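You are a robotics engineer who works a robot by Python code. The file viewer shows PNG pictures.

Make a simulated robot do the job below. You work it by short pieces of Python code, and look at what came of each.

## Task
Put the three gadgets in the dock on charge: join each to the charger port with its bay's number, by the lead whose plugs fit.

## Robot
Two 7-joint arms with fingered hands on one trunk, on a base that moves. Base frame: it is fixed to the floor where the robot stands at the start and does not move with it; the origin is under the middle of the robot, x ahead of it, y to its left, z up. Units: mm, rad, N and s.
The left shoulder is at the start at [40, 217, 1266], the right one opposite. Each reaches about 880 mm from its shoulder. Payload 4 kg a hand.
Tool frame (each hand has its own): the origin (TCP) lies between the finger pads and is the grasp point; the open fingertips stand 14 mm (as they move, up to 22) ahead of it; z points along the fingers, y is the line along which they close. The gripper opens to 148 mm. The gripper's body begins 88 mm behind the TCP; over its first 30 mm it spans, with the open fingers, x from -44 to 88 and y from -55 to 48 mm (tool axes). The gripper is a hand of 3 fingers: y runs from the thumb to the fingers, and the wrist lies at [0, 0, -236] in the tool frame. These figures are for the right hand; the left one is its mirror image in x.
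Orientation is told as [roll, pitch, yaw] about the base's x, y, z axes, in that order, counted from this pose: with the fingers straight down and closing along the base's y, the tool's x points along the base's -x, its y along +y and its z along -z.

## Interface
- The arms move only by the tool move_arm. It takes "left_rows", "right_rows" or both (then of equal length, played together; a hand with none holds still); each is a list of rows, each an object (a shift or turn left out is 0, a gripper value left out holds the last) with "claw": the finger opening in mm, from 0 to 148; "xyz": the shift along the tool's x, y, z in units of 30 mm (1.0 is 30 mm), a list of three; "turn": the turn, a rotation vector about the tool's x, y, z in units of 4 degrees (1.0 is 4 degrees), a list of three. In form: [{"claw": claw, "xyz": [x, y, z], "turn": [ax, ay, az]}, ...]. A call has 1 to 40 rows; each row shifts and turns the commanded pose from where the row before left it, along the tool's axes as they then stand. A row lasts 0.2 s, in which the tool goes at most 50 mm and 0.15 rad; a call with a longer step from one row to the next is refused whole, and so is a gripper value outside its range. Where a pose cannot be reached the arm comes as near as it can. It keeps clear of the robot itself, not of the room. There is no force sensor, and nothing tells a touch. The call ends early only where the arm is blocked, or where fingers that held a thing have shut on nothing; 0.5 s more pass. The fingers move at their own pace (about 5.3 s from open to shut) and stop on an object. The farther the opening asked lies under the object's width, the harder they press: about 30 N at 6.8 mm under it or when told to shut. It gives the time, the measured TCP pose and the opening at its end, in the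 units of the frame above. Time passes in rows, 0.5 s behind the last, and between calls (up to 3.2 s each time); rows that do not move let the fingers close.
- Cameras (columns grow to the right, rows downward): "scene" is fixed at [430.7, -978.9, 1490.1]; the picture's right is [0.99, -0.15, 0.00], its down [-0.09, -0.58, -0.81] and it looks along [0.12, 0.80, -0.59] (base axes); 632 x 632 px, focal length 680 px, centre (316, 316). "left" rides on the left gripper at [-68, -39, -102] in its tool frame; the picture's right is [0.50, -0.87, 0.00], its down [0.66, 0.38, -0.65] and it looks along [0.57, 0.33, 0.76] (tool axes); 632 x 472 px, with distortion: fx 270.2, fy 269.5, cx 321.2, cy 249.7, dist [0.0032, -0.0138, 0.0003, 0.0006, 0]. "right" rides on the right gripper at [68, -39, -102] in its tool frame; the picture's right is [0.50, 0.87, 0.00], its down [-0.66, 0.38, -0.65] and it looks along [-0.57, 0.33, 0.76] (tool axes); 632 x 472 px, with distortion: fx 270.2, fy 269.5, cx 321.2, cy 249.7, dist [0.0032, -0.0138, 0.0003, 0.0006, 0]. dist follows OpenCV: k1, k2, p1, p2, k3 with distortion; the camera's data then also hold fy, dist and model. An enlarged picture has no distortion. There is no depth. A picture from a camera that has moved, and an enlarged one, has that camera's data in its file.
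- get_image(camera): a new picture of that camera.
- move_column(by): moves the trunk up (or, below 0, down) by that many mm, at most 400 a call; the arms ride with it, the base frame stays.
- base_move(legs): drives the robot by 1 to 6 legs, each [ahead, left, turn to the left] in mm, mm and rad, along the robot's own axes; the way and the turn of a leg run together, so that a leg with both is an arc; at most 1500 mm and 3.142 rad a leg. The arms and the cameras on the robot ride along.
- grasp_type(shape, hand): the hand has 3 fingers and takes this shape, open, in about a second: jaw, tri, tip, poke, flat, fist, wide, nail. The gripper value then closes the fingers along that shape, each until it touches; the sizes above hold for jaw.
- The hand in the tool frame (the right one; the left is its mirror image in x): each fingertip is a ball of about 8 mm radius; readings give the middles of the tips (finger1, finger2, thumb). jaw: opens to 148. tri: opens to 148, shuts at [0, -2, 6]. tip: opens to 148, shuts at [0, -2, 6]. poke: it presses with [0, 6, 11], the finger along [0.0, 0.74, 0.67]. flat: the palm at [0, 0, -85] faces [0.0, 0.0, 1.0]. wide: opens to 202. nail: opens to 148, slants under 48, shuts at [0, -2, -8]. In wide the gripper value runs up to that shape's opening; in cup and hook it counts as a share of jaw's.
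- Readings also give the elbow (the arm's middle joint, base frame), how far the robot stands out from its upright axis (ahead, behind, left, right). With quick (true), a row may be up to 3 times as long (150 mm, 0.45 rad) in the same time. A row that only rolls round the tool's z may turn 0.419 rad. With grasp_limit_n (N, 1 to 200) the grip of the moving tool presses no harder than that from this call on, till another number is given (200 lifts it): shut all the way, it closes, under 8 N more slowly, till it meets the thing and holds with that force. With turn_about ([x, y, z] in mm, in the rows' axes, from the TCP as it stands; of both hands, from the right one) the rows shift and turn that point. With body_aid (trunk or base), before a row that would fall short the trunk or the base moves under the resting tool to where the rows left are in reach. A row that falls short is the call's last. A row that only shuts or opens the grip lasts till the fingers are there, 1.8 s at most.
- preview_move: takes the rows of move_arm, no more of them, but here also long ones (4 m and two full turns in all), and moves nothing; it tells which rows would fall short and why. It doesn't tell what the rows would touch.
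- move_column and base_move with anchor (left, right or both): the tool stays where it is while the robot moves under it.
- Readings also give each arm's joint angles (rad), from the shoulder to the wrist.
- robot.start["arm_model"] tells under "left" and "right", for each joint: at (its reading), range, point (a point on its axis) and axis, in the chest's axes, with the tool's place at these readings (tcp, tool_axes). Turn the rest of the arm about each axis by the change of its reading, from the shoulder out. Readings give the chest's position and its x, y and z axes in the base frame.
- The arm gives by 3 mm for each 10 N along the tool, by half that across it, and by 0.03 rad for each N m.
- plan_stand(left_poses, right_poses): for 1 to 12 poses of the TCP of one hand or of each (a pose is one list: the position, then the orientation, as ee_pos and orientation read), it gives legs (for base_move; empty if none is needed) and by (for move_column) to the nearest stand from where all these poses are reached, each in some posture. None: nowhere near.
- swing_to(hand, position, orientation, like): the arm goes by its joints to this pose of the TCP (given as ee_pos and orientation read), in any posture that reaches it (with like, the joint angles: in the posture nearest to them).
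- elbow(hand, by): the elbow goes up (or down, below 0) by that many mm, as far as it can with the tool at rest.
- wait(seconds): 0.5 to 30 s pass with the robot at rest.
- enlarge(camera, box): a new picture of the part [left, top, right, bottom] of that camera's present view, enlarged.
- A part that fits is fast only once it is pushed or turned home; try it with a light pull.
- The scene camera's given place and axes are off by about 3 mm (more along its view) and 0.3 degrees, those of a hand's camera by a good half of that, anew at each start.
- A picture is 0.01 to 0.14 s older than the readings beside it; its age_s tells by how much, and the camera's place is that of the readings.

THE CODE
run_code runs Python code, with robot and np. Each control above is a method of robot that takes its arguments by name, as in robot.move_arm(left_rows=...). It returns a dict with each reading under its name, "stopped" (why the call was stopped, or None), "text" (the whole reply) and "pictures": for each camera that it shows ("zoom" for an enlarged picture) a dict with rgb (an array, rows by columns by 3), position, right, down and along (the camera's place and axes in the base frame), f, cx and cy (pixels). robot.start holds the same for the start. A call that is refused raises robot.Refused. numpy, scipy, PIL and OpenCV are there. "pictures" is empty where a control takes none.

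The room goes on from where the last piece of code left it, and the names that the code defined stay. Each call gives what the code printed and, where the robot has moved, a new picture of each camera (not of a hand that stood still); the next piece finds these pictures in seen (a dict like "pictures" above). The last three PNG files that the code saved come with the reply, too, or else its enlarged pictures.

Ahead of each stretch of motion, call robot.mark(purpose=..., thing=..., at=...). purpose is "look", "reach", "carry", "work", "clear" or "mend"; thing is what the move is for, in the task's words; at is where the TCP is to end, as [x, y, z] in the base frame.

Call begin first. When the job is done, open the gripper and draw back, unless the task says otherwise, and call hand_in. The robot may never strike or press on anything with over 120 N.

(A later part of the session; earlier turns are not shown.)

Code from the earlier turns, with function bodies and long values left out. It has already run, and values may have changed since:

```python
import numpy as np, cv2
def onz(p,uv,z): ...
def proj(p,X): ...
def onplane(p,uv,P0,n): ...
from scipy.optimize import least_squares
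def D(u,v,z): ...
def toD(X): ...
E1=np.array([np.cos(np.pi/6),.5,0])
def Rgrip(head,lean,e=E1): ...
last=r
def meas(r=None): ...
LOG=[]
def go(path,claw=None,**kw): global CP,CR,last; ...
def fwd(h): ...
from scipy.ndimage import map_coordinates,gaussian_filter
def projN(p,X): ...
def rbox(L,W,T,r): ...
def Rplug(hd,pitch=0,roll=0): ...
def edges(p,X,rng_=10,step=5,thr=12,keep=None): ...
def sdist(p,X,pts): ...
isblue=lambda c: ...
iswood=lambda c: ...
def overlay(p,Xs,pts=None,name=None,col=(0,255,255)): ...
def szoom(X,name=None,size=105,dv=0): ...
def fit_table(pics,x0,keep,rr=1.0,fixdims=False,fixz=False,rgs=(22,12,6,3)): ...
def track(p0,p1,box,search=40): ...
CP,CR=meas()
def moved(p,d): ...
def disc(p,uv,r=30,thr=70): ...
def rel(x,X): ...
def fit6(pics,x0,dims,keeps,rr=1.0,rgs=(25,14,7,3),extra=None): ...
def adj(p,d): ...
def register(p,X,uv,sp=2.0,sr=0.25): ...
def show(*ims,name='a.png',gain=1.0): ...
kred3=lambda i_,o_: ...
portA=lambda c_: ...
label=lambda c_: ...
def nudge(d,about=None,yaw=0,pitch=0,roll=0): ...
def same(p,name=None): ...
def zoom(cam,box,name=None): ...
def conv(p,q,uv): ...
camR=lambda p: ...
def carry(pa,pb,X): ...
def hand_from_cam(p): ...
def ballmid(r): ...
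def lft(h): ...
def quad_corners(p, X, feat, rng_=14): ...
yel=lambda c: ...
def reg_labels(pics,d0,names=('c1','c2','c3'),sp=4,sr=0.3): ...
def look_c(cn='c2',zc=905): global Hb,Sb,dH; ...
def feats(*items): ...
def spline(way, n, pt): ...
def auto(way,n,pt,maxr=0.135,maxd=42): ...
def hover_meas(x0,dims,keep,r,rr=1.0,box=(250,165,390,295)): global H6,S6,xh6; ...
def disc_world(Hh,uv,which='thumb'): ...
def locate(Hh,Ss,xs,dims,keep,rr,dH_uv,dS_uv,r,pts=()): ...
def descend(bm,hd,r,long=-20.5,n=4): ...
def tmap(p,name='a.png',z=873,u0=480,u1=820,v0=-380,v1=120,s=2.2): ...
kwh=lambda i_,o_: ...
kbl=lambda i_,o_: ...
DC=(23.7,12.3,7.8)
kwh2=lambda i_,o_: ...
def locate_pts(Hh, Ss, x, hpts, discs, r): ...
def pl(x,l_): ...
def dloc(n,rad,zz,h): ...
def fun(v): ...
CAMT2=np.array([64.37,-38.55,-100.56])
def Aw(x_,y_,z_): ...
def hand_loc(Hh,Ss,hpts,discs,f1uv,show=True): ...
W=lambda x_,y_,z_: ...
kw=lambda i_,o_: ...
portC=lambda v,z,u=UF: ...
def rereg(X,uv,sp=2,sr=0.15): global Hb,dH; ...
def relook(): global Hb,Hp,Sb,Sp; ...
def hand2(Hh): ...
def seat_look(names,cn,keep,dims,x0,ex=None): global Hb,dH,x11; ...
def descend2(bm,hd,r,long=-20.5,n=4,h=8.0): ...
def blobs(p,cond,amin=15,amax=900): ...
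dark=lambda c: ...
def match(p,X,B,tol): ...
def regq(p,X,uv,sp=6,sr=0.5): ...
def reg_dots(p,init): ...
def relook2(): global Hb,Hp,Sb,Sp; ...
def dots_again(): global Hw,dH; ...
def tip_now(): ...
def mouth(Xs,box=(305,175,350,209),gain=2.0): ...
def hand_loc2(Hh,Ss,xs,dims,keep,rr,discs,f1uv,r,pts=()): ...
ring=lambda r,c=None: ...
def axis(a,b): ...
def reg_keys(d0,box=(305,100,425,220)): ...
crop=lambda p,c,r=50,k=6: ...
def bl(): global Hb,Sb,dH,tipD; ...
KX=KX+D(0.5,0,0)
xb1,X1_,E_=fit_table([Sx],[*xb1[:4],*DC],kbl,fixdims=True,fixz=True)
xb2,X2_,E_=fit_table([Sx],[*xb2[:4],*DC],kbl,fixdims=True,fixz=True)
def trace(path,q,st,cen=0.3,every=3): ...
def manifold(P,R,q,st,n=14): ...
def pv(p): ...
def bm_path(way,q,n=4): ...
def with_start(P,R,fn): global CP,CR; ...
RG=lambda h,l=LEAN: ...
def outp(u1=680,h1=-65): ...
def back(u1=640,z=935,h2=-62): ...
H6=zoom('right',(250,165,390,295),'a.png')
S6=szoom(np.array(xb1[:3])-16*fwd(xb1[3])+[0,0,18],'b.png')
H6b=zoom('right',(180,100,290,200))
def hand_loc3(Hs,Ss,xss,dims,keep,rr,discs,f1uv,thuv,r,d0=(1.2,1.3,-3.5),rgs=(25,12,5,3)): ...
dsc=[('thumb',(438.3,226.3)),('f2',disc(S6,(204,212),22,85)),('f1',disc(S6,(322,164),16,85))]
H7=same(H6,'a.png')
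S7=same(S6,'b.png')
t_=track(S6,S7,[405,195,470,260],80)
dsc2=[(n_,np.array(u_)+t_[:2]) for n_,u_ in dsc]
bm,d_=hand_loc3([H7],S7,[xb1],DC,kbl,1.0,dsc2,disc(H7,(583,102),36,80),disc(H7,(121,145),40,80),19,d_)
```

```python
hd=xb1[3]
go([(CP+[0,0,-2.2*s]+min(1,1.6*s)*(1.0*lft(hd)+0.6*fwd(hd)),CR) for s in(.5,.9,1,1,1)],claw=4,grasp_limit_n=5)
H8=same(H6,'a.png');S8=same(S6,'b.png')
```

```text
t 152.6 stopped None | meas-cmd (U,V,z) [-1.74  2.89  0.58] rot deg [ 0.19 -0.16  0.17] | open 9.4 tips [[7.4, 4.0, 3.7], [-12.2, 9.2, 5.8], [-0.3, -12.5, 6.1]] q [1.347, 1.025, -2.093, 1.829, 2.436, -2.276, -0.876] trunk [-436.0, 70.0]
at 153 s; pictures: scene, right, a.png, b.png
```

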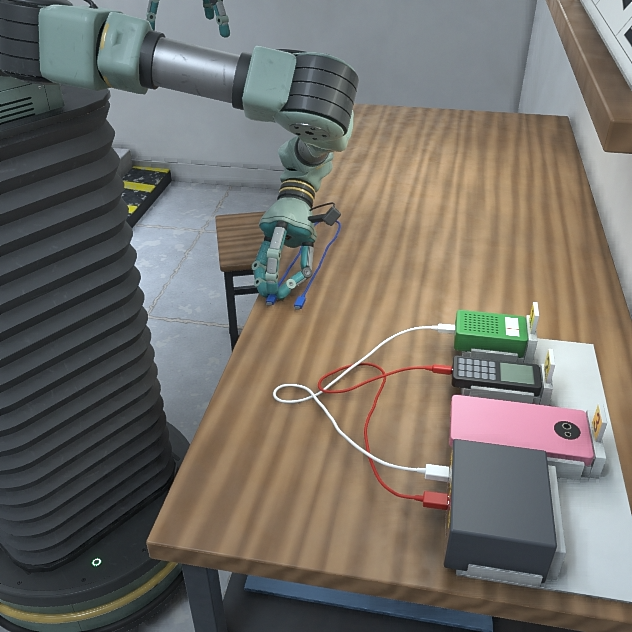

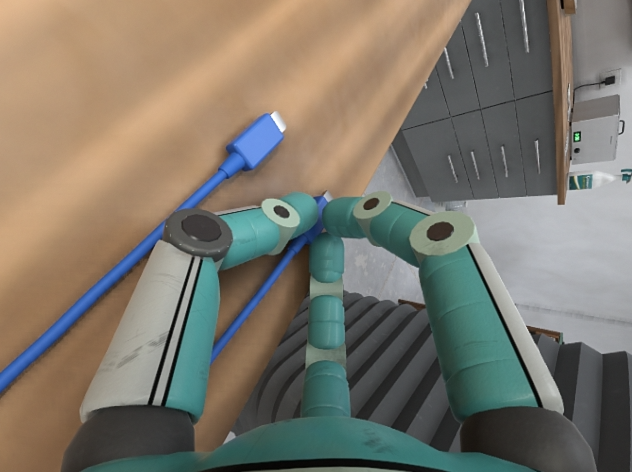

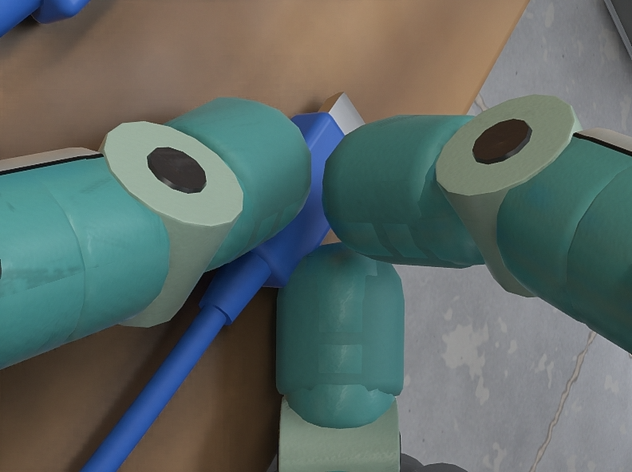

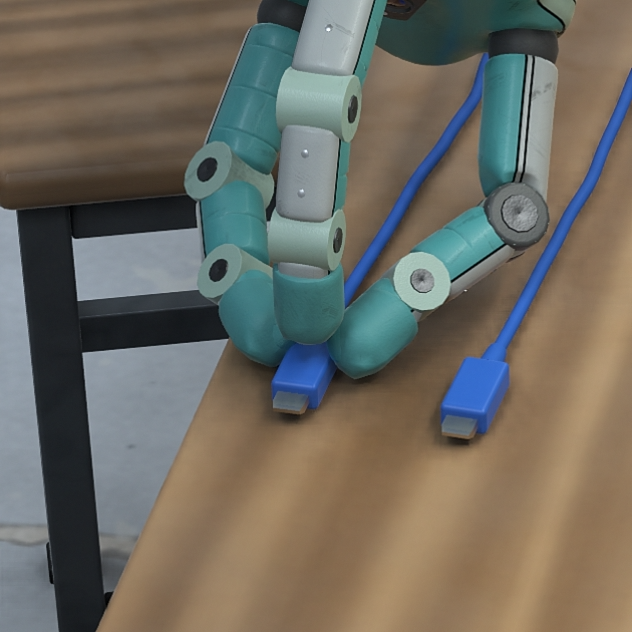

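```python
robot.mark(purpose='carry',thing='blue lead, small plug to the bay 3 gadget',at=D(748,-177,912).tolist())
go([(CP+D(0,0,2),CR),(CP+D(1,0,8),CR),(CP+D(4,0,15),CR)])
H9=same(H6,'a.png');S9=szoom(np.array(xb1[:3])+D(4,5,18),'b.png',50);print(track(H8,H9,[190,260,270,340],20),track(H8,H9,[295,85,360,125],20))
```

```text
t 153.7 stopped None | meas-cmd (U,V,z) [-0.9   0.22 -0.72] rot deg [ 0.19 -0.16  0.17] | open 9.4 tips [[7.4, 4.0, 3.7], [-11.5, 7.8, 5.7], [-0.3, -12.5, 6.1]] q [1.395, 1.047, -2.112, 1.854, 2.468, -2.306, -0.864] trunk [-436.0, 70.0]
[-20.    13.29   0.63] [-2.42  0.84  0.89]
at 154 s; pictures: scene, right, a.png, b.png
```

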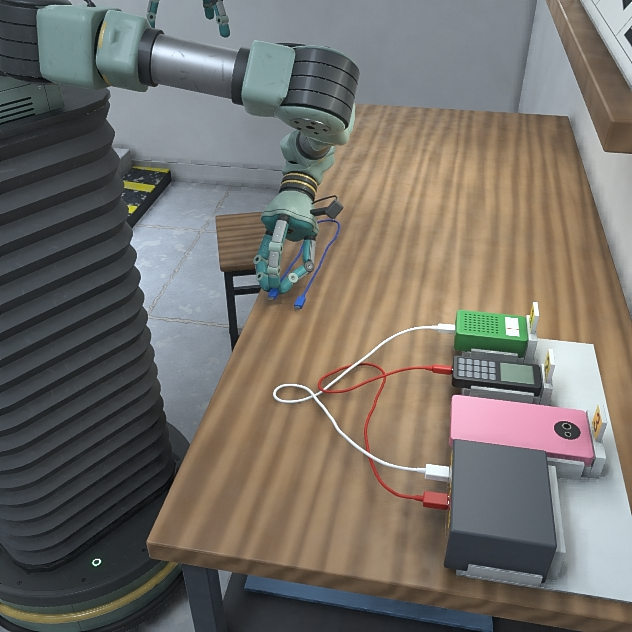

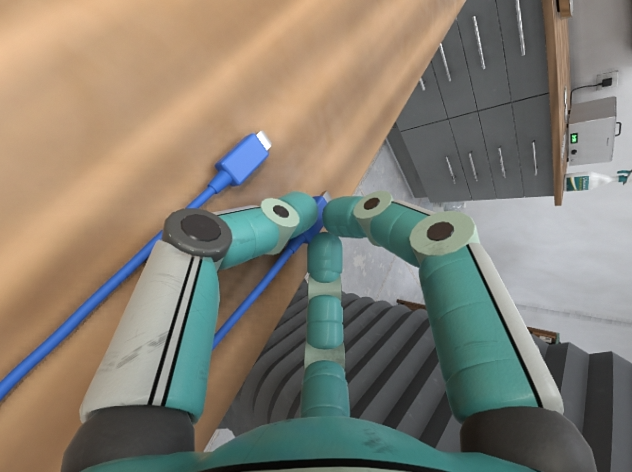

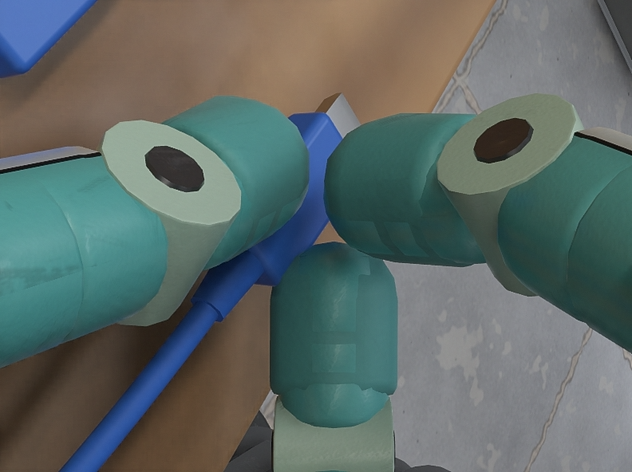

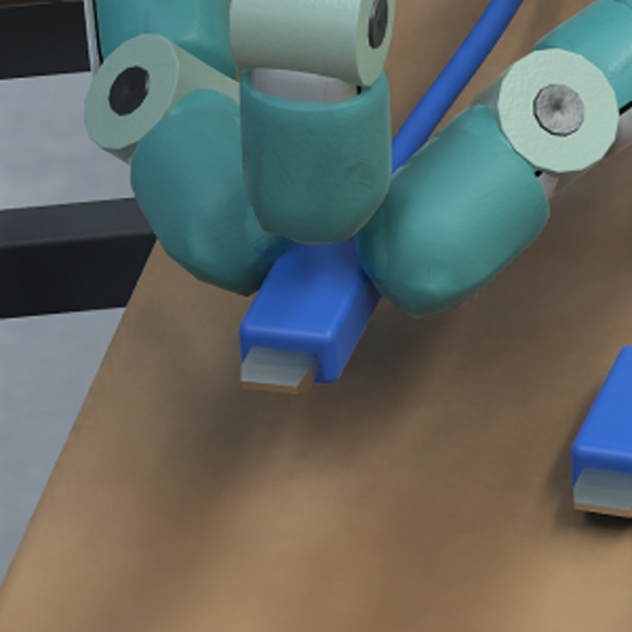

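```python
pt2=ballmid(13);P0=CP+CR@pt2;print(toD(P0))
pb=auto([(0.15,P0+D(38,-4,30),RG(hd+5)),(0.38,D(650,35,945),RG(-92)),(0.62,D(700,-70,948),RG(-60)),(0.87,D(728,-165,925),RG(-26)),(1,D(741,-177,906),RG(-19.5))],14,pt2)
print(len(pb),pv(pb+[(pb[-1][0]+D(25,0,0),pb[-1][1])]))
k=int(len(pb)*0.65);assert 'every row' in pv(pb)
go(pb[:k]);H9b=same(H6,'a.png');tmap(robot.get_image(camera='scene')['pictures']['scene'],'b.png',u0=440,u1=820,v0=-380,v1=380,s=1.2)
```

```text
[502.95  77.27 893.76]
21 every row is in reach
t 157.0 stopped stopped in row 13 (right hand): the held thing left the tool; the commanded pose is now the measured one | meas-cmd (U,V,z) [-1.72  1.99 -0.57] rot deg [-0.05  0.21  0.43] | open 4.9 tips [[9.4, 4.1, 4.5], [-9.1, 4.0, 6.3], [-0.3, -10.4, 6.1]] q [1.248, 1.696, -1.925, 2.091, 1.201, -2.039, -2.133] trunk [-433.0, 72.0]
clock: 157.0
left_ee_pos: [408.9, 384.2, 1182.1]
left_orientation: [0.001, 0.003, 0.685]
left_opening: 147.7
left_shape: jaw
left_fingertips: [[-71.6, 40.9, 6.2], [71.5, 41.5, 5.3], [-0.2, -81.8, 6.0]]
left_joint angles: [1.881, 0.162, -1.492, 1.581, -1.97, 2.086, -0.827]
left_elbow: [182.2, 552.1, 1380.4]
right_ee_pos: [637.5, -290.2, 956.2]
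right_orientation: [0.621, 0.785, 2.889]
right_opening: 4.9
right_shape: jaw
right_fingertips: [[9.4, 4.1, 4.5], [-9.1, 4.0, 6.3], [-0.3, -10.4, 6.1]]
right_joint angles: [1.248, 1.696, -1.925, 2.091, 1.201, -2.039, -2.133]
right_elbow: [425.1, -319.1, 1262.4]
right joints allow a turn about the tool's z of: [5.061, -0.873]
trunk travel left (down, up): [-433.0, 72.0]
robot x, y, heading: [41.7, 116.6, 0.684]
stands out: [548.0, 276.0, 301.0, 715.0]
chest position: [46.2, 119.2, 1260.4]
chest axes: [[0.775, 0.632, -0.0038], [-0.632, 0.775, 0.0023], [0.0044, 0.0006, 1.0]]
stopped in row 13 (right hand): the held thing left the tool; the commanded pose is now the measured one
at 157 s; pictures: scene, right, a.png, b.png
```

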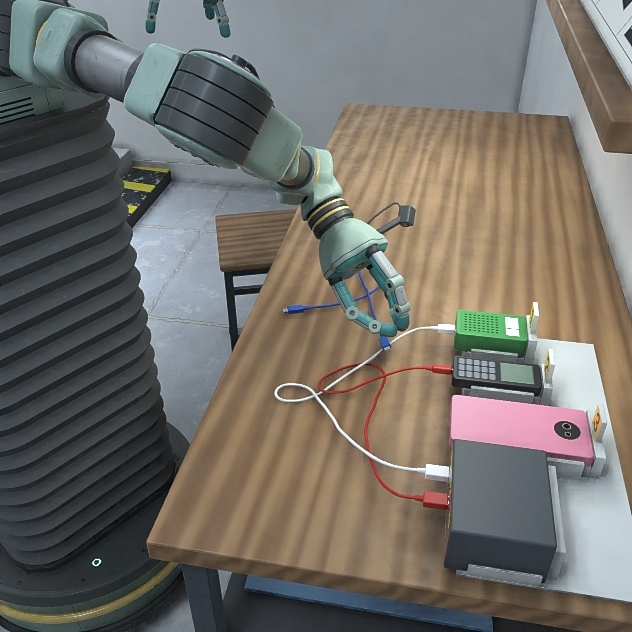

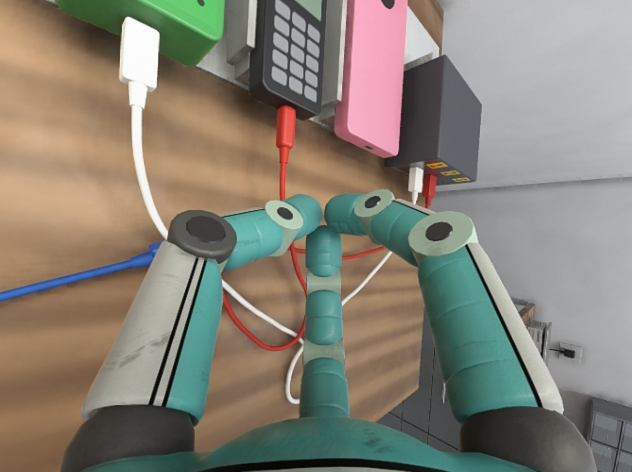

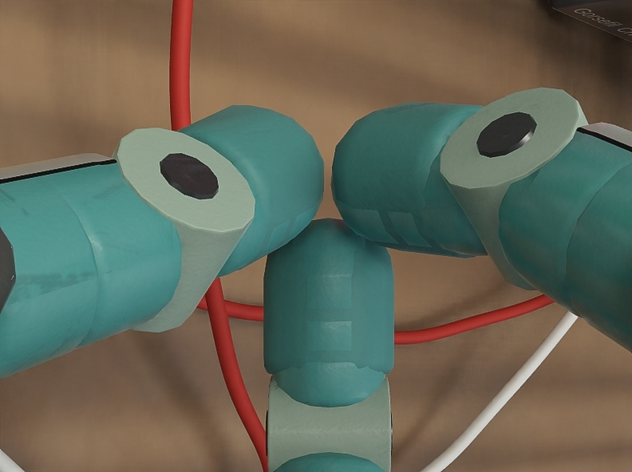

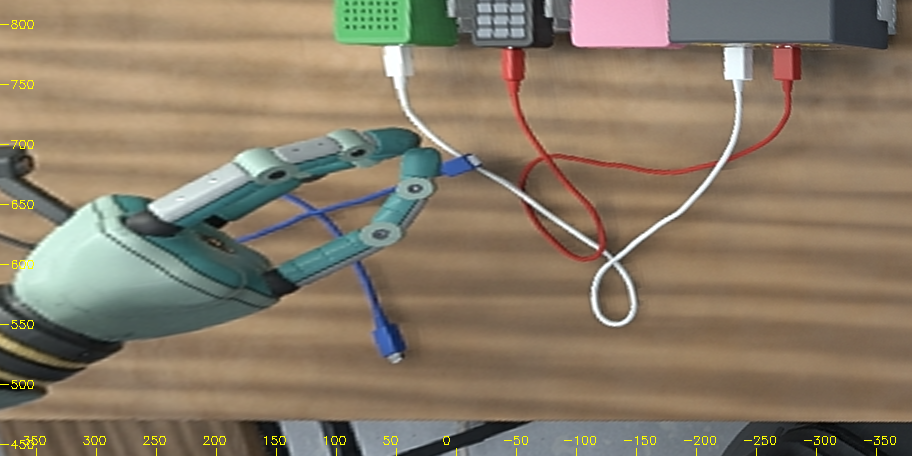

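```python
CPc,CRc=CP.copy(),CR.copy();CP,CR=meas()
Sa=szoom(D(680,-10,876),'a.png',60);Sb2=szoom(D(600,90,876),'b.png',150);Ha=zoom('right',[0,180,240,360],'c.png')
```

```text
at 157 s; pictures: a.png, b.png, c.png
```

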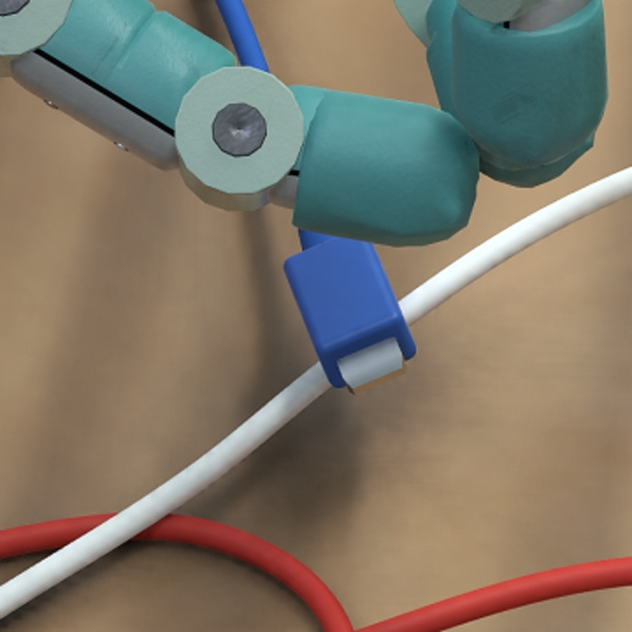

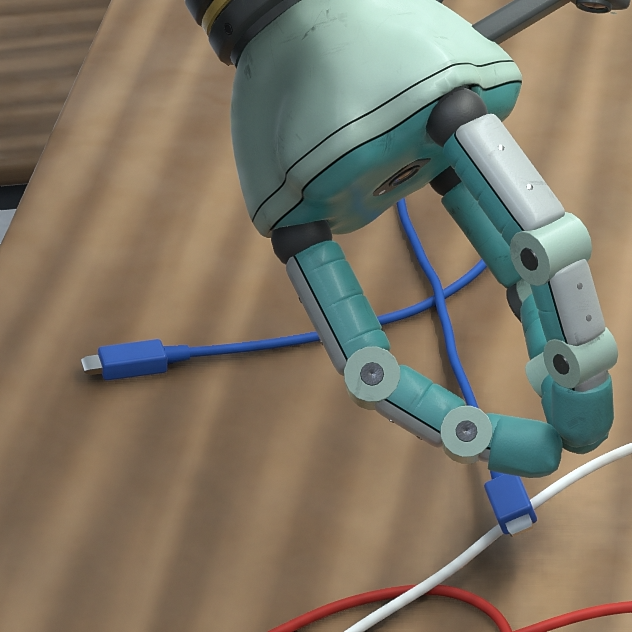

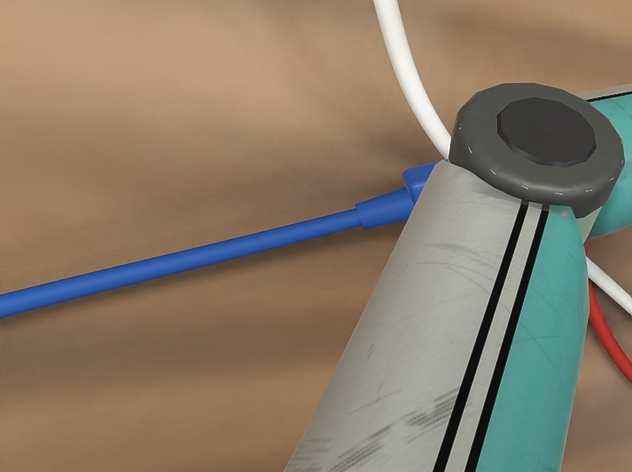

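```python
Lf=robot.get_image(camera='left')['pictures']['left'];print(proj(Lf,D(600,200,872)),proj(Lf,D(680,-10,872)))
```

```text
[656.68 -12.85] [588.05 122.62]
at 157 s; pictures: none, as the robot has not moved
```

```python
La=zoom('left',[555,90,625,160],'a.png'); Lw=zoom('left',[432,0,632,200],'b.png'); Ha2=zoom('right',[110,215,200,285],'c.png')
```

```text
at 157 s; pictures: a.png, b.png, c.png
```

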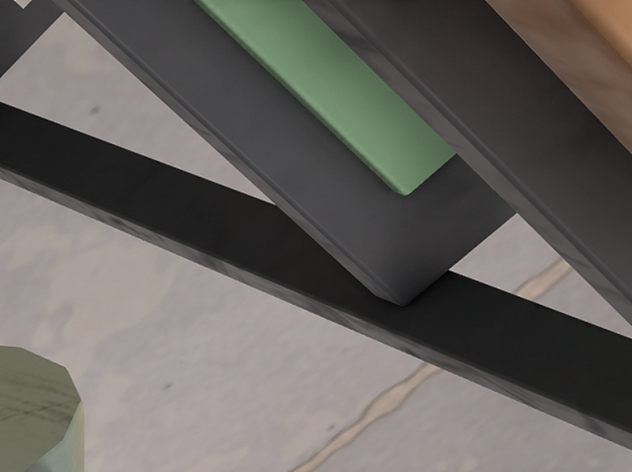

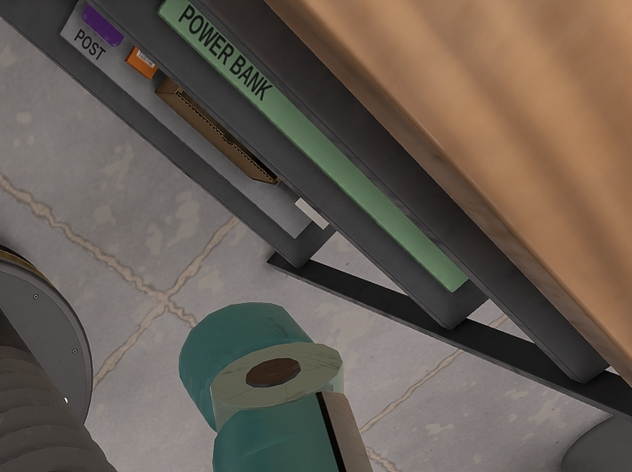

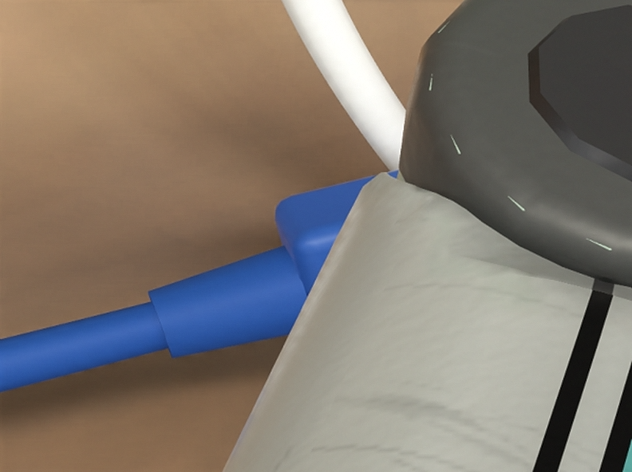

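```python
kb2=lambda i_,o_:isblue(i_)&(iswood(o_)|(o_.min(1)>170))
Hfull=zoom('right',[240,0,360,120])
keyb=blobs(Hfull,lambda im:(im.min(2)>112)&(im[...,2]>=im[...,0]-2),900,4500);pr=projN(Hfull,KX+D(-1.1,0,0));dd=np.linalg.norm(pr[None]-keyb[:,None],axis=2);ok=dd.min(1)<25
dN,r_=regq(Hfull,(KX+D(-1.1,0,0))[dd.argmin(1)[ok]],keyb[ok],3,0.3);print(ok.sum(),r_,dN)
Hq=adj(Ha2,dN)
x0=[*onz(Sa,(368,355),890),-95,5,20]
xf,Xf,Ef=fit6([Sa,Hq],x0,DC,[kb2,kbl],extra=[(Hq,(161,324),(-33.4,0,0)),(Sa,(404,365),(6.3,3.7,0)),(Sa,(350,391),(6.3,-3.7,0)),(Sa,(286,263),(-23.4,-5.85,3.6))],rgs=(14,7,3))
show(overlay(Sa,[Xf],Ef[0]),overlay(Hq,[Xf],Ef[1]));print(toD(xf[:3]))
Sc=szoom(D(535,50,876),None,60);xo,Xo,Eo=fit_table([Sc],[*onz(Sb2,(101,362),874.4)[:2],870.5,-183,*DC],kbl,fixdims=True,fixz=True);overlay(Sc,[Xo],Eo[0],'b.png');print(toD(xo[:3]))
```

```text
15 0.15042628949054054 [ 0.06 -0.13  0.64  0.09 -0.02  0.15]
[ 639.25 -257.41  890.19  -90.45    6.09   25.35] [47, 25] [1.35, 3.21]
[688.22 -35.26 890.19]
[ 514.34 -126.3   870.5  -175.51   23.7    12.3     7.8 ] [68] [0.73]
[527.44  48.03 870.5 ]
at 157 s; pictures: a.png, b.png
```

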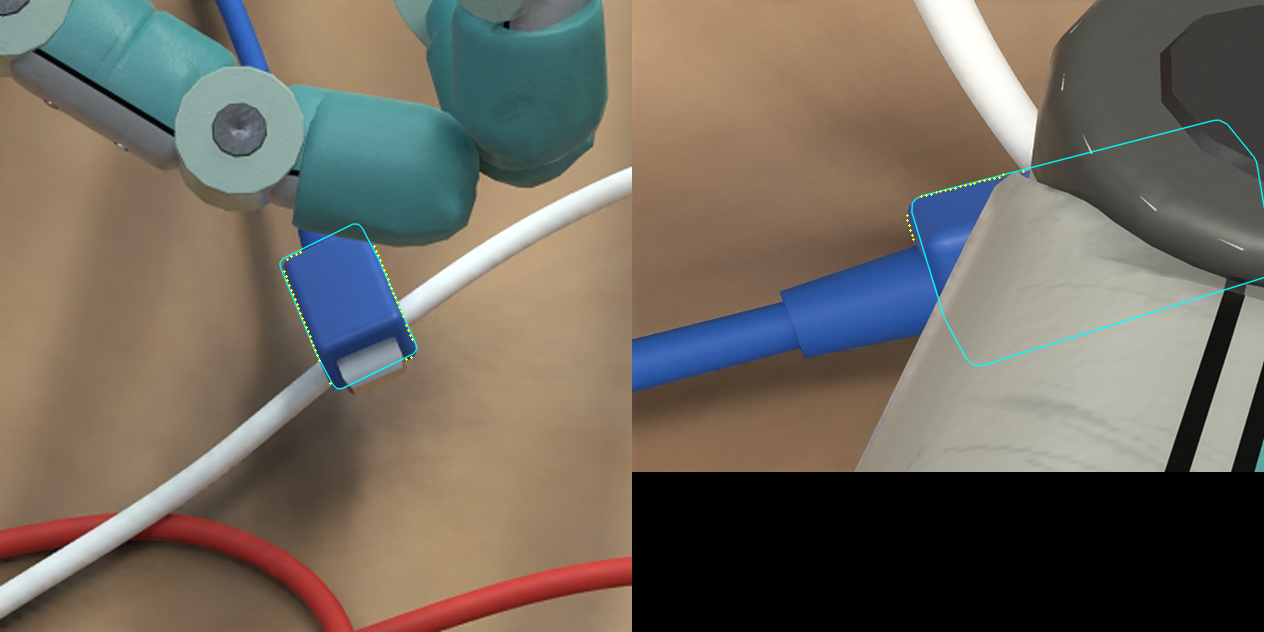

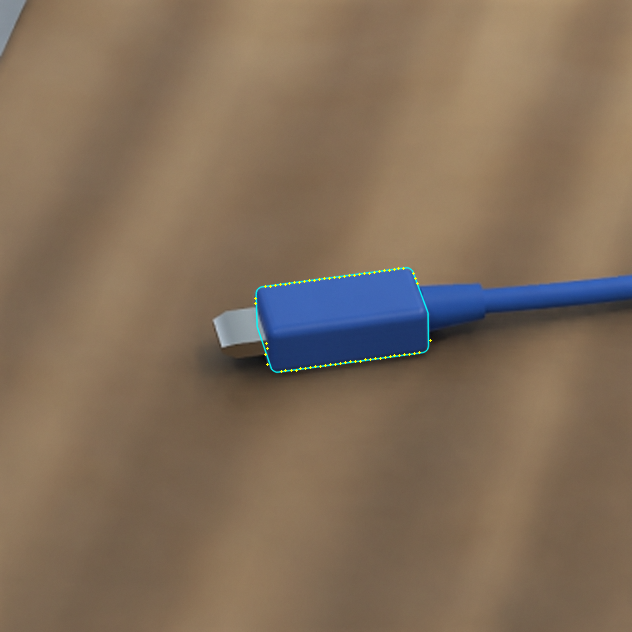

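```python
Hq2=adj(zoom('right',[90,60,330,340]),dN);Sq=szoom(D(700,-20,890),size=105)
from scipy.ndimage import distance_transform_edt as edt
wm=lambda p:edt((p['rgb'].min(2)>195))
mh,ms=wm(Hq2),wm(Sq);Rf=Rplug(*xf[3:6])
for u in range(130,560,25):
    col=ms[:,u];v=col.argmax()
    if col[v]<2: continue
    zs=np.arange(871,915,0.25);pr=projN(Hq2,np.array([onz(Sq,(u+.5,v+.5),z) for z in zs]));val=map_coordinates(mh,[pr[:,1]-.5,pr[:,0]-.5],order=1)
    if val.max()>2: z=(zs*val).sum()/val.sum();X=onz(Sq,(u+.5,v+.5),z);print(u,v,toD(X),Rf.T@(X-xf[:3]),(val>0).sum()/4)
show(Hq2['rgb'],Sq['rgb'])
qn=np.array(last['right_joint angles'])
for (u,v) in [(545,55),(520,0),(520,-60),(600,0)]:
    m_,q=bm_path([(u,v,885,h,55) for h in(-90,-113,-135,-155,-175,-190,-205,-220)],qn);print((u,v),m_,q)
```

```text
130 439 [661.47 -56.91 877.39] [ 10.58 -35.14   1.15] 1.75
280 324 [692.08 -18.77 886.04] [-14.77   6.93  -6.16] 1.25
305 308 [697.48 -15.27 888.93] [-16.05  13.87  -6.08] 3.0
330 291 [702.87 -11.68 892.05] [-17.4   20.92  -5.79] 2.5
355 276 [708.32  -8.84 895.15] [-18.03  27.77  -5.52] 2.5
380 263 [713.82  -6.43 897.99] [-18.25  34.41  -5.48] 2.25
405 251 [719.34  -4.32 900.75] [-18.2   40.93  -5.5 ] 2.5
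430 242 [724.93  -2.71 902.99] [-17.72  47.12  -5.99] 2.25
455 235 [730.55  -1.54 904.97] [-16.84  53.09  -6.73] 2.25
480 233 [736.3   -0.92 905.9 ] [-15.5   58.53  -8.43] 2.5
505 232 [742.05  -0.64 906.78] [-13.85  63.84 -10.16] 2.25
530 231 [747.78  -0.68 907.89] [-11.89  69.14 -11.66] 3.75
555 232 [753.57  -0.44 908.22] [-10.24  74.22 -13.9 ] 4.25
(545, 55) [ 0.45  0.47  0.29  0.1  -0.19 -0.39 -0.41 -0.19] [-0.22  1.21 -0.01  1.14  2.86 -2.28 -0.36]
(520, 0) [ 0.38  0.54  0.4   0.21  0.05 -0.17 -0.49 -0.38] [-0.71  1.33  0.15  1.23  2.86 -2.03 -0.68]
(520, -60) [ 0.32  0.55  0.5   0.3   0.11 -0.14 -0.7  -1.54] [-0.2   1.58 -0.86  1.05  2.86 -1.96 -1.13]
(600, 0) [ 0.51  0.53  0.37  0.13 -0.36 -1.   -1.65 -1.05] [ 0.26  1.23 -0.48  0.58  2.86 -2.76 -0.35]
at 157 s; pictures: a.png
```

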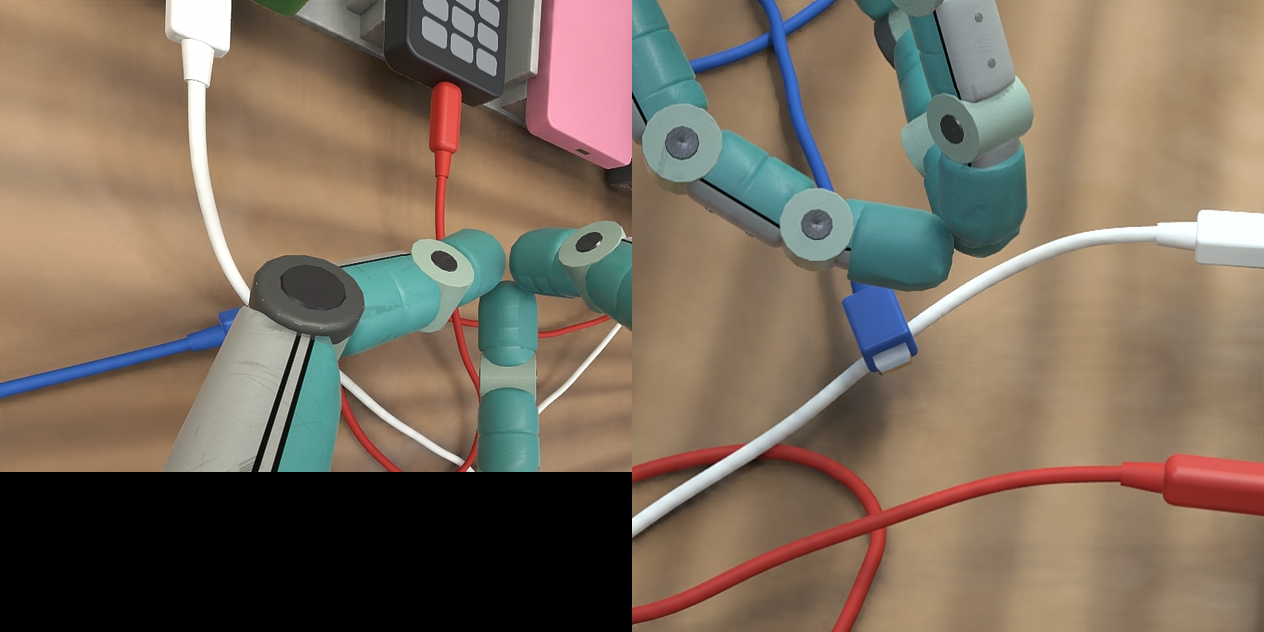

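```python
for P,R,l in LOG:
    t=np.array(l['right_fingertips']);
    if l['right_opening']<16: print(l['clock'],l['right_opening'],round(np.linalg.norm(t[1]-t[2])-16,1),t[0],toD(P+R@ballmid(13)).round(0))
```

```text
21.0 0.0 4.5 [-8.9 -4.3 -1.5] [ 694. -222.  882.]
39.5 14.3 11.0 [12.3  7.4  5.3] [ 753. -305.  908.]
44.3 15.6 10.3 [7.  4.1 3. ] [ 744. -309.  881.]
45.3 15.6 11.6 [7.  4.1 3. ] [ 742. -308.  891.]
47.1 13.8 10.7 [7.  4.1 3. ] [ 744. -304.  908.]
48.2 13.8 11.5 [7.  4.1 3. ] [ 748. -303.  909.]
49.1 14.5 10.9 [7.  4.1 3. ] [ 752. -302.  908.]
50.2 14.6 10.5 [7.  4.1 3. ] [ 756. -302.  909.]
51.4 14.1 10.5 [3.4 1.9 1.1] [ 761. -302.  909.]
52.6 14.2 9.3 [3.4 1.9 1.1] [ 767. -302.  909.]
53.5 14.0 11.0 [3.4 1.9 1.1] [ 760. -302.  909.]
54.0 13.9 11.0 [3.4 1.9 1.1] [ 759. -302.  909.]
62.1 9.0 6.5 [4.4 3.2 3. ] [ 653. -277.  879.]
66.1 8.4 5.9 [4.3 1.6 3. ] [ 728. -182.  880.]
84.5 11.1 12.6 [6.7 4.  3.8] [710. -71. 883.]
85.5 11.1 12.6 [6.7 4.  3.8] [710. -71. 897.]
90.4 11.2 11.8 [6.7 4.  3.8] [ 739. -264.  909.]
91.4 11.2 11.8 [6.7 4.  3.8] [ 745. -264.  909.]
92.3 11.2 11.8 [6.7 4.  3.8] [ 750. -264.  909.]
94.0 9.5 2.3 [9.5 7.2 5.6] [ 758. -264.  909.]
111.3 11.2 9.2 [8.1 3.7 4.7] [740. -90. 880.]
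113.1 11.1 8.0 [8.1 3.7 4.7] [739. -90. 894.]
116.0 11.1 8.0 [8.1 3.7 4.7] [743.  -2. 914.]
117.7 11.2 8.0 [8.1 3.7 4.7] [751.  -3. 912.]
118.6 11.2 8.0 [8.1 3.7 4.7] [752.  -4. 911.]
119.8 11.2 7.8 [8.1 3.7 4.7] [756.  -3. 911.]
121.6 12.5 7.1 [2.8 2.3 1.4] [760.  -4. 911.]
122.9 11.6 7.7 [2.8 2.3 1.4] [760.  -5. 910.]
123.9 11.7 7.4 [2.8 2.3 1.4] [766.  -5. 911.]
125.5 10.6 7.9 [5.5 2.8 1.5] [761.  -5. 911.]
132.8 7.7 5.7 [5.5 2.6 4.6] [ 733. -190.  880.]
133.8 8.0 6.1 [5.9 4.5 4.2] [ 733. -187.  894.]
135.7 7.9 6.1 [5.9 4.5 4.2] [741. -86. 907.]
136.8 7.9 6.1 [5.9 4.5 4.2] [748. -85. 902.]
138.1 7.9 5.6 [5.9 4.5 4.2] [756. -85. 903.]
139.5 7.8 5.6 [3.2 1.6 1.9] [760. -85. 903.]
140.7 7.8 4.6 [3.2 1.6 1.9] [767. -85. 904.]
141.4 7.8 4.6 [3.2 1.6 1.9] [768. -85. 904.]
142.3 7.7 4.6 [3.2 1.6 1.9] [762. -85. 904.]
142.9 7.9 4.6 [3.2 1.6 1.9] [761. -85. 904.]
152.6 9.4 8.8 [7.4 4.  3.7] [499.  77. 879.]
153.7 9.4 7.2 [7.4 4.  3.7] [503.  77. 894.]
157.0 4.9 0.9 [9.4 4.1 4.5] [700. -70. 948.]
at 157 s; pictures: none, as the robot has not moved
```

```python
Pt,Rt=hand2(Hq);off=CP-Pt;print('cmd-true',toD(off))
pt=ballmid(19);Rm=Rplug(xf[3],0,24)@Rgrip(0,48,E1)
Pm=xf[:3]+Rf@np.array([-32,0,14])+off;P0=CP+CR@pt
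path=auto([(0.75,Pm+Rf@np.array([-3,0,18]),Rm),(1,Pm,Rm)],7,pt);print(len(path),pv(path+[(path[-1][0]+Rf@np.array([11,0,-13]),Rm)]))
robot.mark(purpose='mend',thing='blue lead, fallen small plug',at=(xf[:3]+Rf@np.array([-21,0,2])+off-Rm@pt).tolist())
go(path,claw=21.5)
H6=zoom('right',(230,130,370,260),'a.png');S6=szoom(xf[:3]+Rf@np.array([-20,0,10]),'b.png',80)
```

```text
cmd-true [-1.84 -2.35 -2.74]
12 every row is in reach
t 159.9 stopped None | meas-cmd (U,V,z) [ 0.15 -1.02 -1.26] rot deg [-0.06  0.08 -0.05] | open 21.2 tips [[16.8, 9.1, 6.4], [-16.5, 8.8, 6.2], [-0.1, -18.7, 5.8]] q [1.18, 1.443, -1.904, 1.981, 1.513, -2.192, -1.232] trunk [-433.0, 72.0]
at 160 s; pictures: scene, right, a.png, b.png
```

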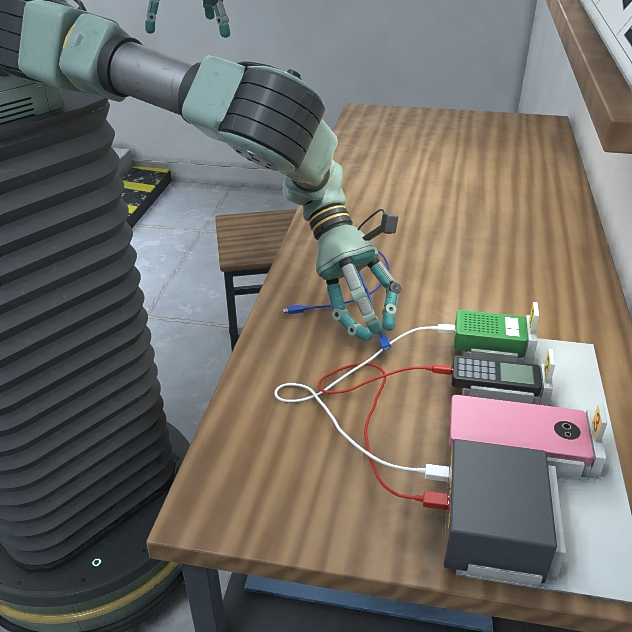

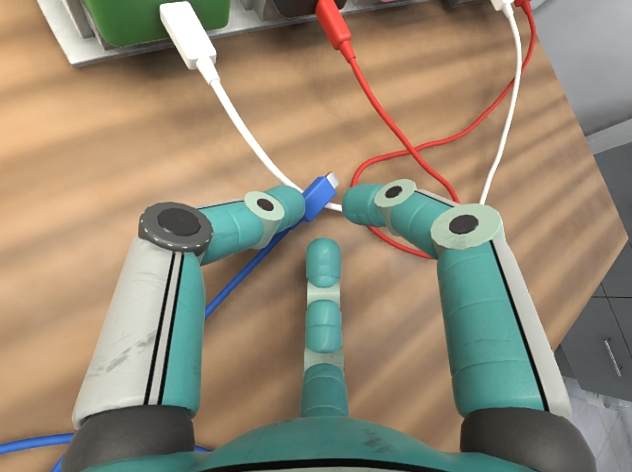

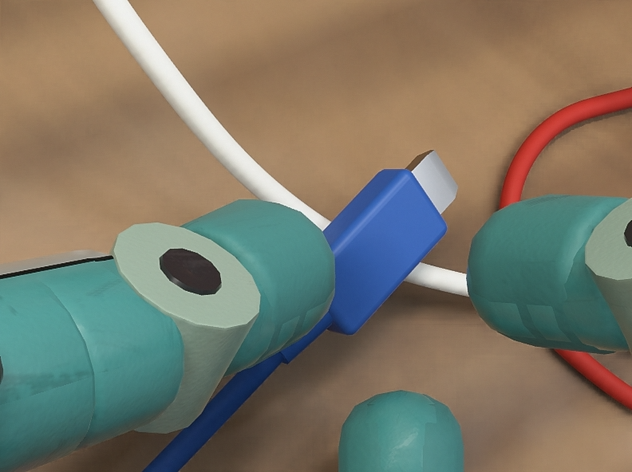

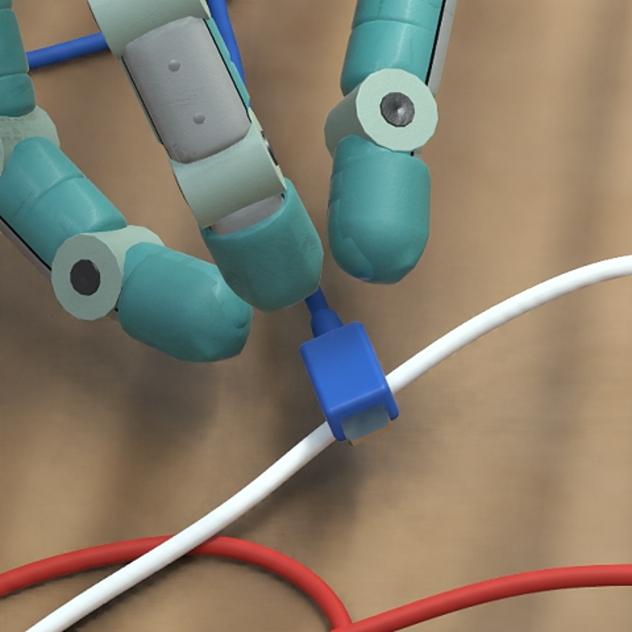

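```python
def joint(Hh,Ss,x0,discs,r,keepH=kb2,keepS=kb2,d0=(0,0,0),extra=(),rgs=(25,14,7,3),dims=DC,f1=(583,102),th=(121,145)):
    Hd=zoom('right',(250,165,390,295));R=hand_from_cam(Hd)[1];P=Hd['position']-R@CAMT2;n=R@np.array([.5,-.866,0])
    dt=R.T@(onplane(Hd,disc(Hd,f1,40,80),P+8.34*n,n)-P);rad,zz=dt@E1,dt[2];tt=R.T@(onplane(Hd,disc(Hd,th,42,80),P+8.34*R[:,0],R[:,0])-P)
    loc=lambda n_:tt if n_=='thumb' else dloc(n_,rad,zz,8.34)
    B=rbox(*dims,1.0);mk=lambda x:B@Rplug(*x[3:6]).T+x[:3];y0=np.r_[x0,d0];y=y0.copy()
    def ex(y):
        o=[3*(proj(Ss,P+y[6:]+R@loc(n_))-uv) for n_,uv in discs]+[(y[6:]-y0[6:])/1.5,0.05*(y[:6]-y0[:6])]
        o+=[2*(proj(moved(Hh,y[6:]) if c_=='H' else Ss,y[:3]+Rplug(*y[3:6])@np.array(l_))-uv) for c_,uv,l_ in extra]
        return np.concatenate(o)
    y=least_squares(ex,y).x
    for rg in rgs:
        EH=edges(moved(Hh,y[6:]),mk(y),rg,keep=keepH);ES=edges(Ss,mk(y),min(rg,12),keep=keepS)
        y=least_squares(lambda y:np.r_[sdist(moved(Hh,y[6:]),mk(y),EH),sdist(Ss,mk(y),ES),ex(y)],y,loss='soft_l1',f_scale=max(1,rg/4)).x
    Rp=Rplug(*y[3:6]);bm=Rp.T@(P+y[6:]+R@ballmid(r)-y[:3])
    print('plug',y[:6],'d',y[6:],len(EH),len(ES),'res',ex(y).round(1),'\nball mid',bm)
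    show(overlay(moved(Hh,y[6:]),[mk(y)],EH),overlay(Ss,[mk(y)],ES),name='c.png');return y,bm
dsc=[('thumb',(397.3,109)),('f2',disc(S6,(85,277),26,85))]
y6,bm=joint(H6,S6,xf,dsc,19,extra=[('H',(433,151),(6.3,3.7,0.5)),('S',(323,315),(-33.4,0,0))])
```

```text
plug [ 638.58 -259.26  891.56  -91.65    5.96   22.39] d [ 0.41 -1.58 -0.86] 61 38 res [ 5.1 -1.3  1.7  0.6  0.3 -1.1 -0.6 -0.  -0.1  0.1 -0.1 -0.  -0.1 -1.1  0.1  1.7  3.7] 
ball mid [-30.69  -2.3   12.61]
at 160 s; pictures: c.png
```

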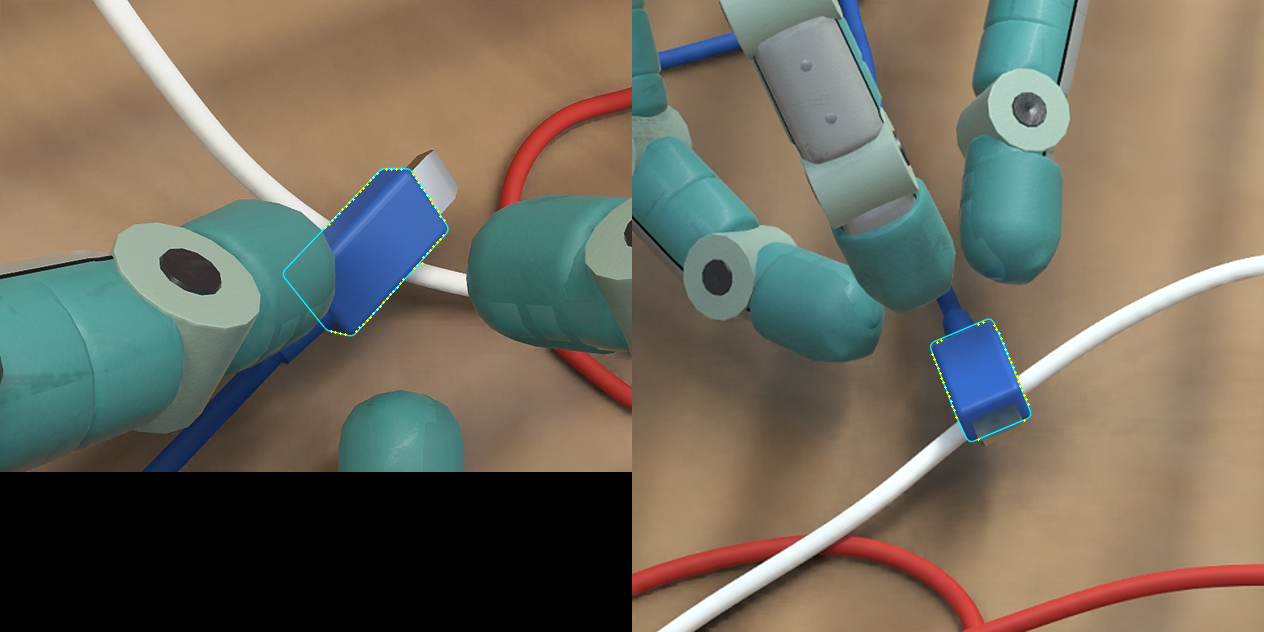

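```python
Rf=Rplug(*y6[3:6])
go([(CP+Rf@(np.array(w)-bm),CR) for w in[(-30,0,10),(-28.5,0,5.5),(-25,0,2.5),(-21,0,2.0)]])
H7=same(H6,'a.png');S7=same(S6,'b.png');t1=track(S6,S7,[360,72,436,150],100);t2=track(S6,S7,[52,235,125,318],100);print(t1,t2)
y7,bm7=joint(H7,S7,y6[:6],[('thumb',dsc[0][1]+t1[:2]),('f2',dsc[1][1]+t2[:2])],19,d0=y6[6:])
```

```text
t 161.1 stopped None | meas-cmd (U,V,z) [ 1.4  -0.55 -0.18] rot deg [-0.06  0.08  0.06] | open 21.2 tips [[16.8, 9.1, 6.4], [-16.5, 8.8, 6.2], [-0.1, -18.7, 5.8]] q [1.159, 1.447, -1.904, 1.936, 1.454, -2.117, -1.295] trunk [-433.0, 72.0]
[49.24 64.71  0.98] [48.15 64.7   0.98]
plug [ 638.77 -258.36  890.94  -91.46    5.72   23.59] d [-0.19  1.53 -1.52] 50 22 res [ 2.4 -1.6  0.   1.1 -0.4  2.1 -0.4  0.   0.  -0.   0.  -0.   0.1] 
ball mid [-21.22   1.22   1.57]
at 161 s; pictures: scene, right, a.png, b.png, c.png
```

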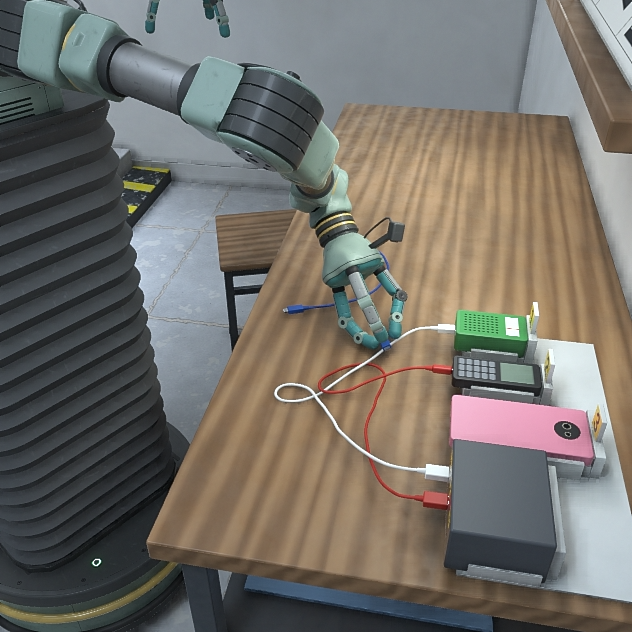

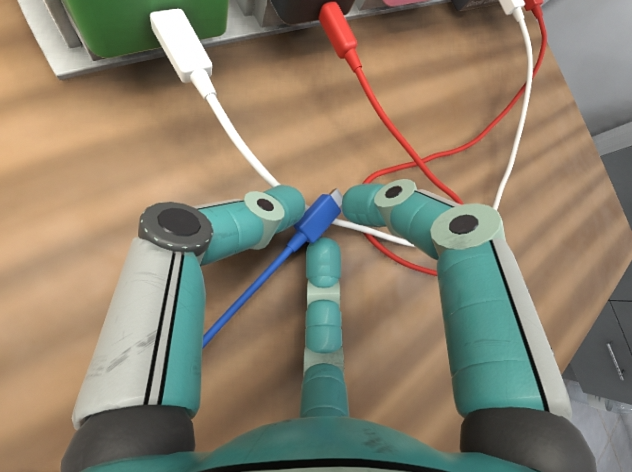

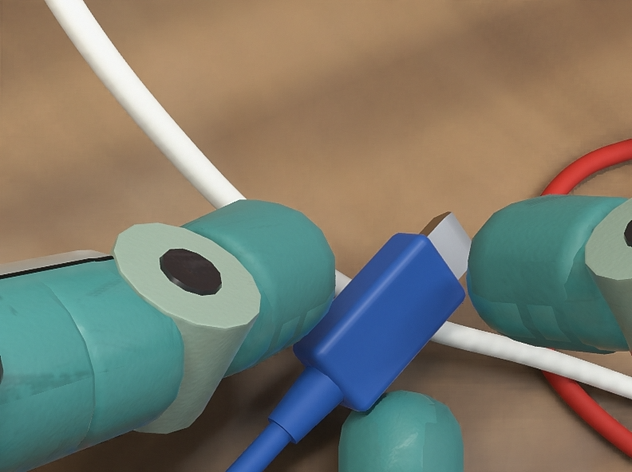

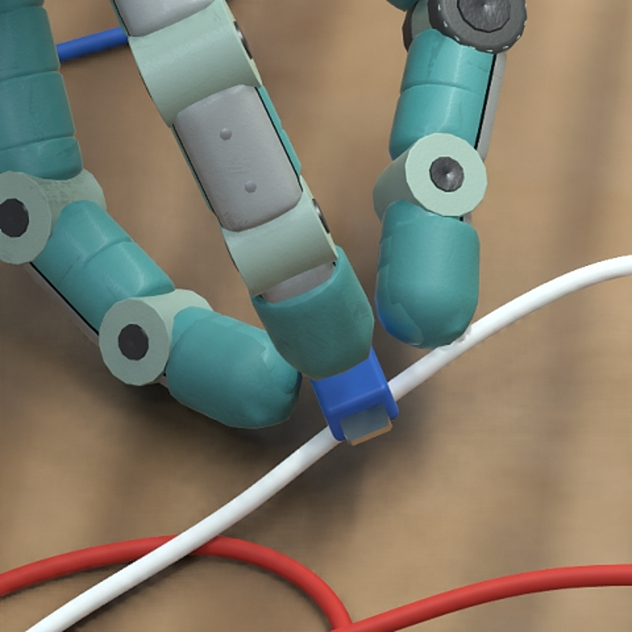

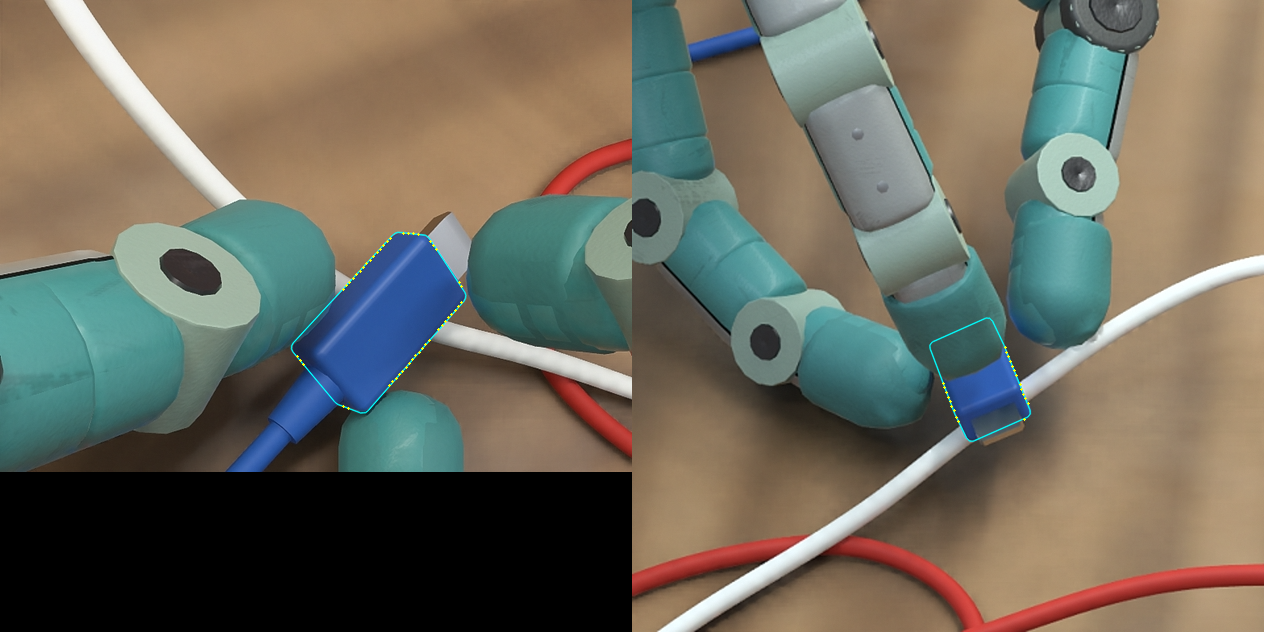

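```python
go([(CP+Rf@np.array([0,-0.5,-1.9])*s,CR) for s in(.3,.7,1,1,1)],claw=4,grasp_limit_n=5)
H8=same(H6,'a.png');S8=same(S6,'b.png')
```

```text
t 162.7 stopped None | meas-cmd (U,V,z) [0.86 0.23 1.05] rot deg [-0.06  0.08 -0.05] | open 13.3 tips [[5.4, 4.0, 1.8], [-10.2, 7.4, 5.0], [0.1, -14.2, 5.6]] q [1.155, 1.443, -1.904, 1.932, 1.449, -2.112, -1.295] trunk [-433.0, 72.0]
at 163 s; pictures: scene, right, a.png, b.png
```

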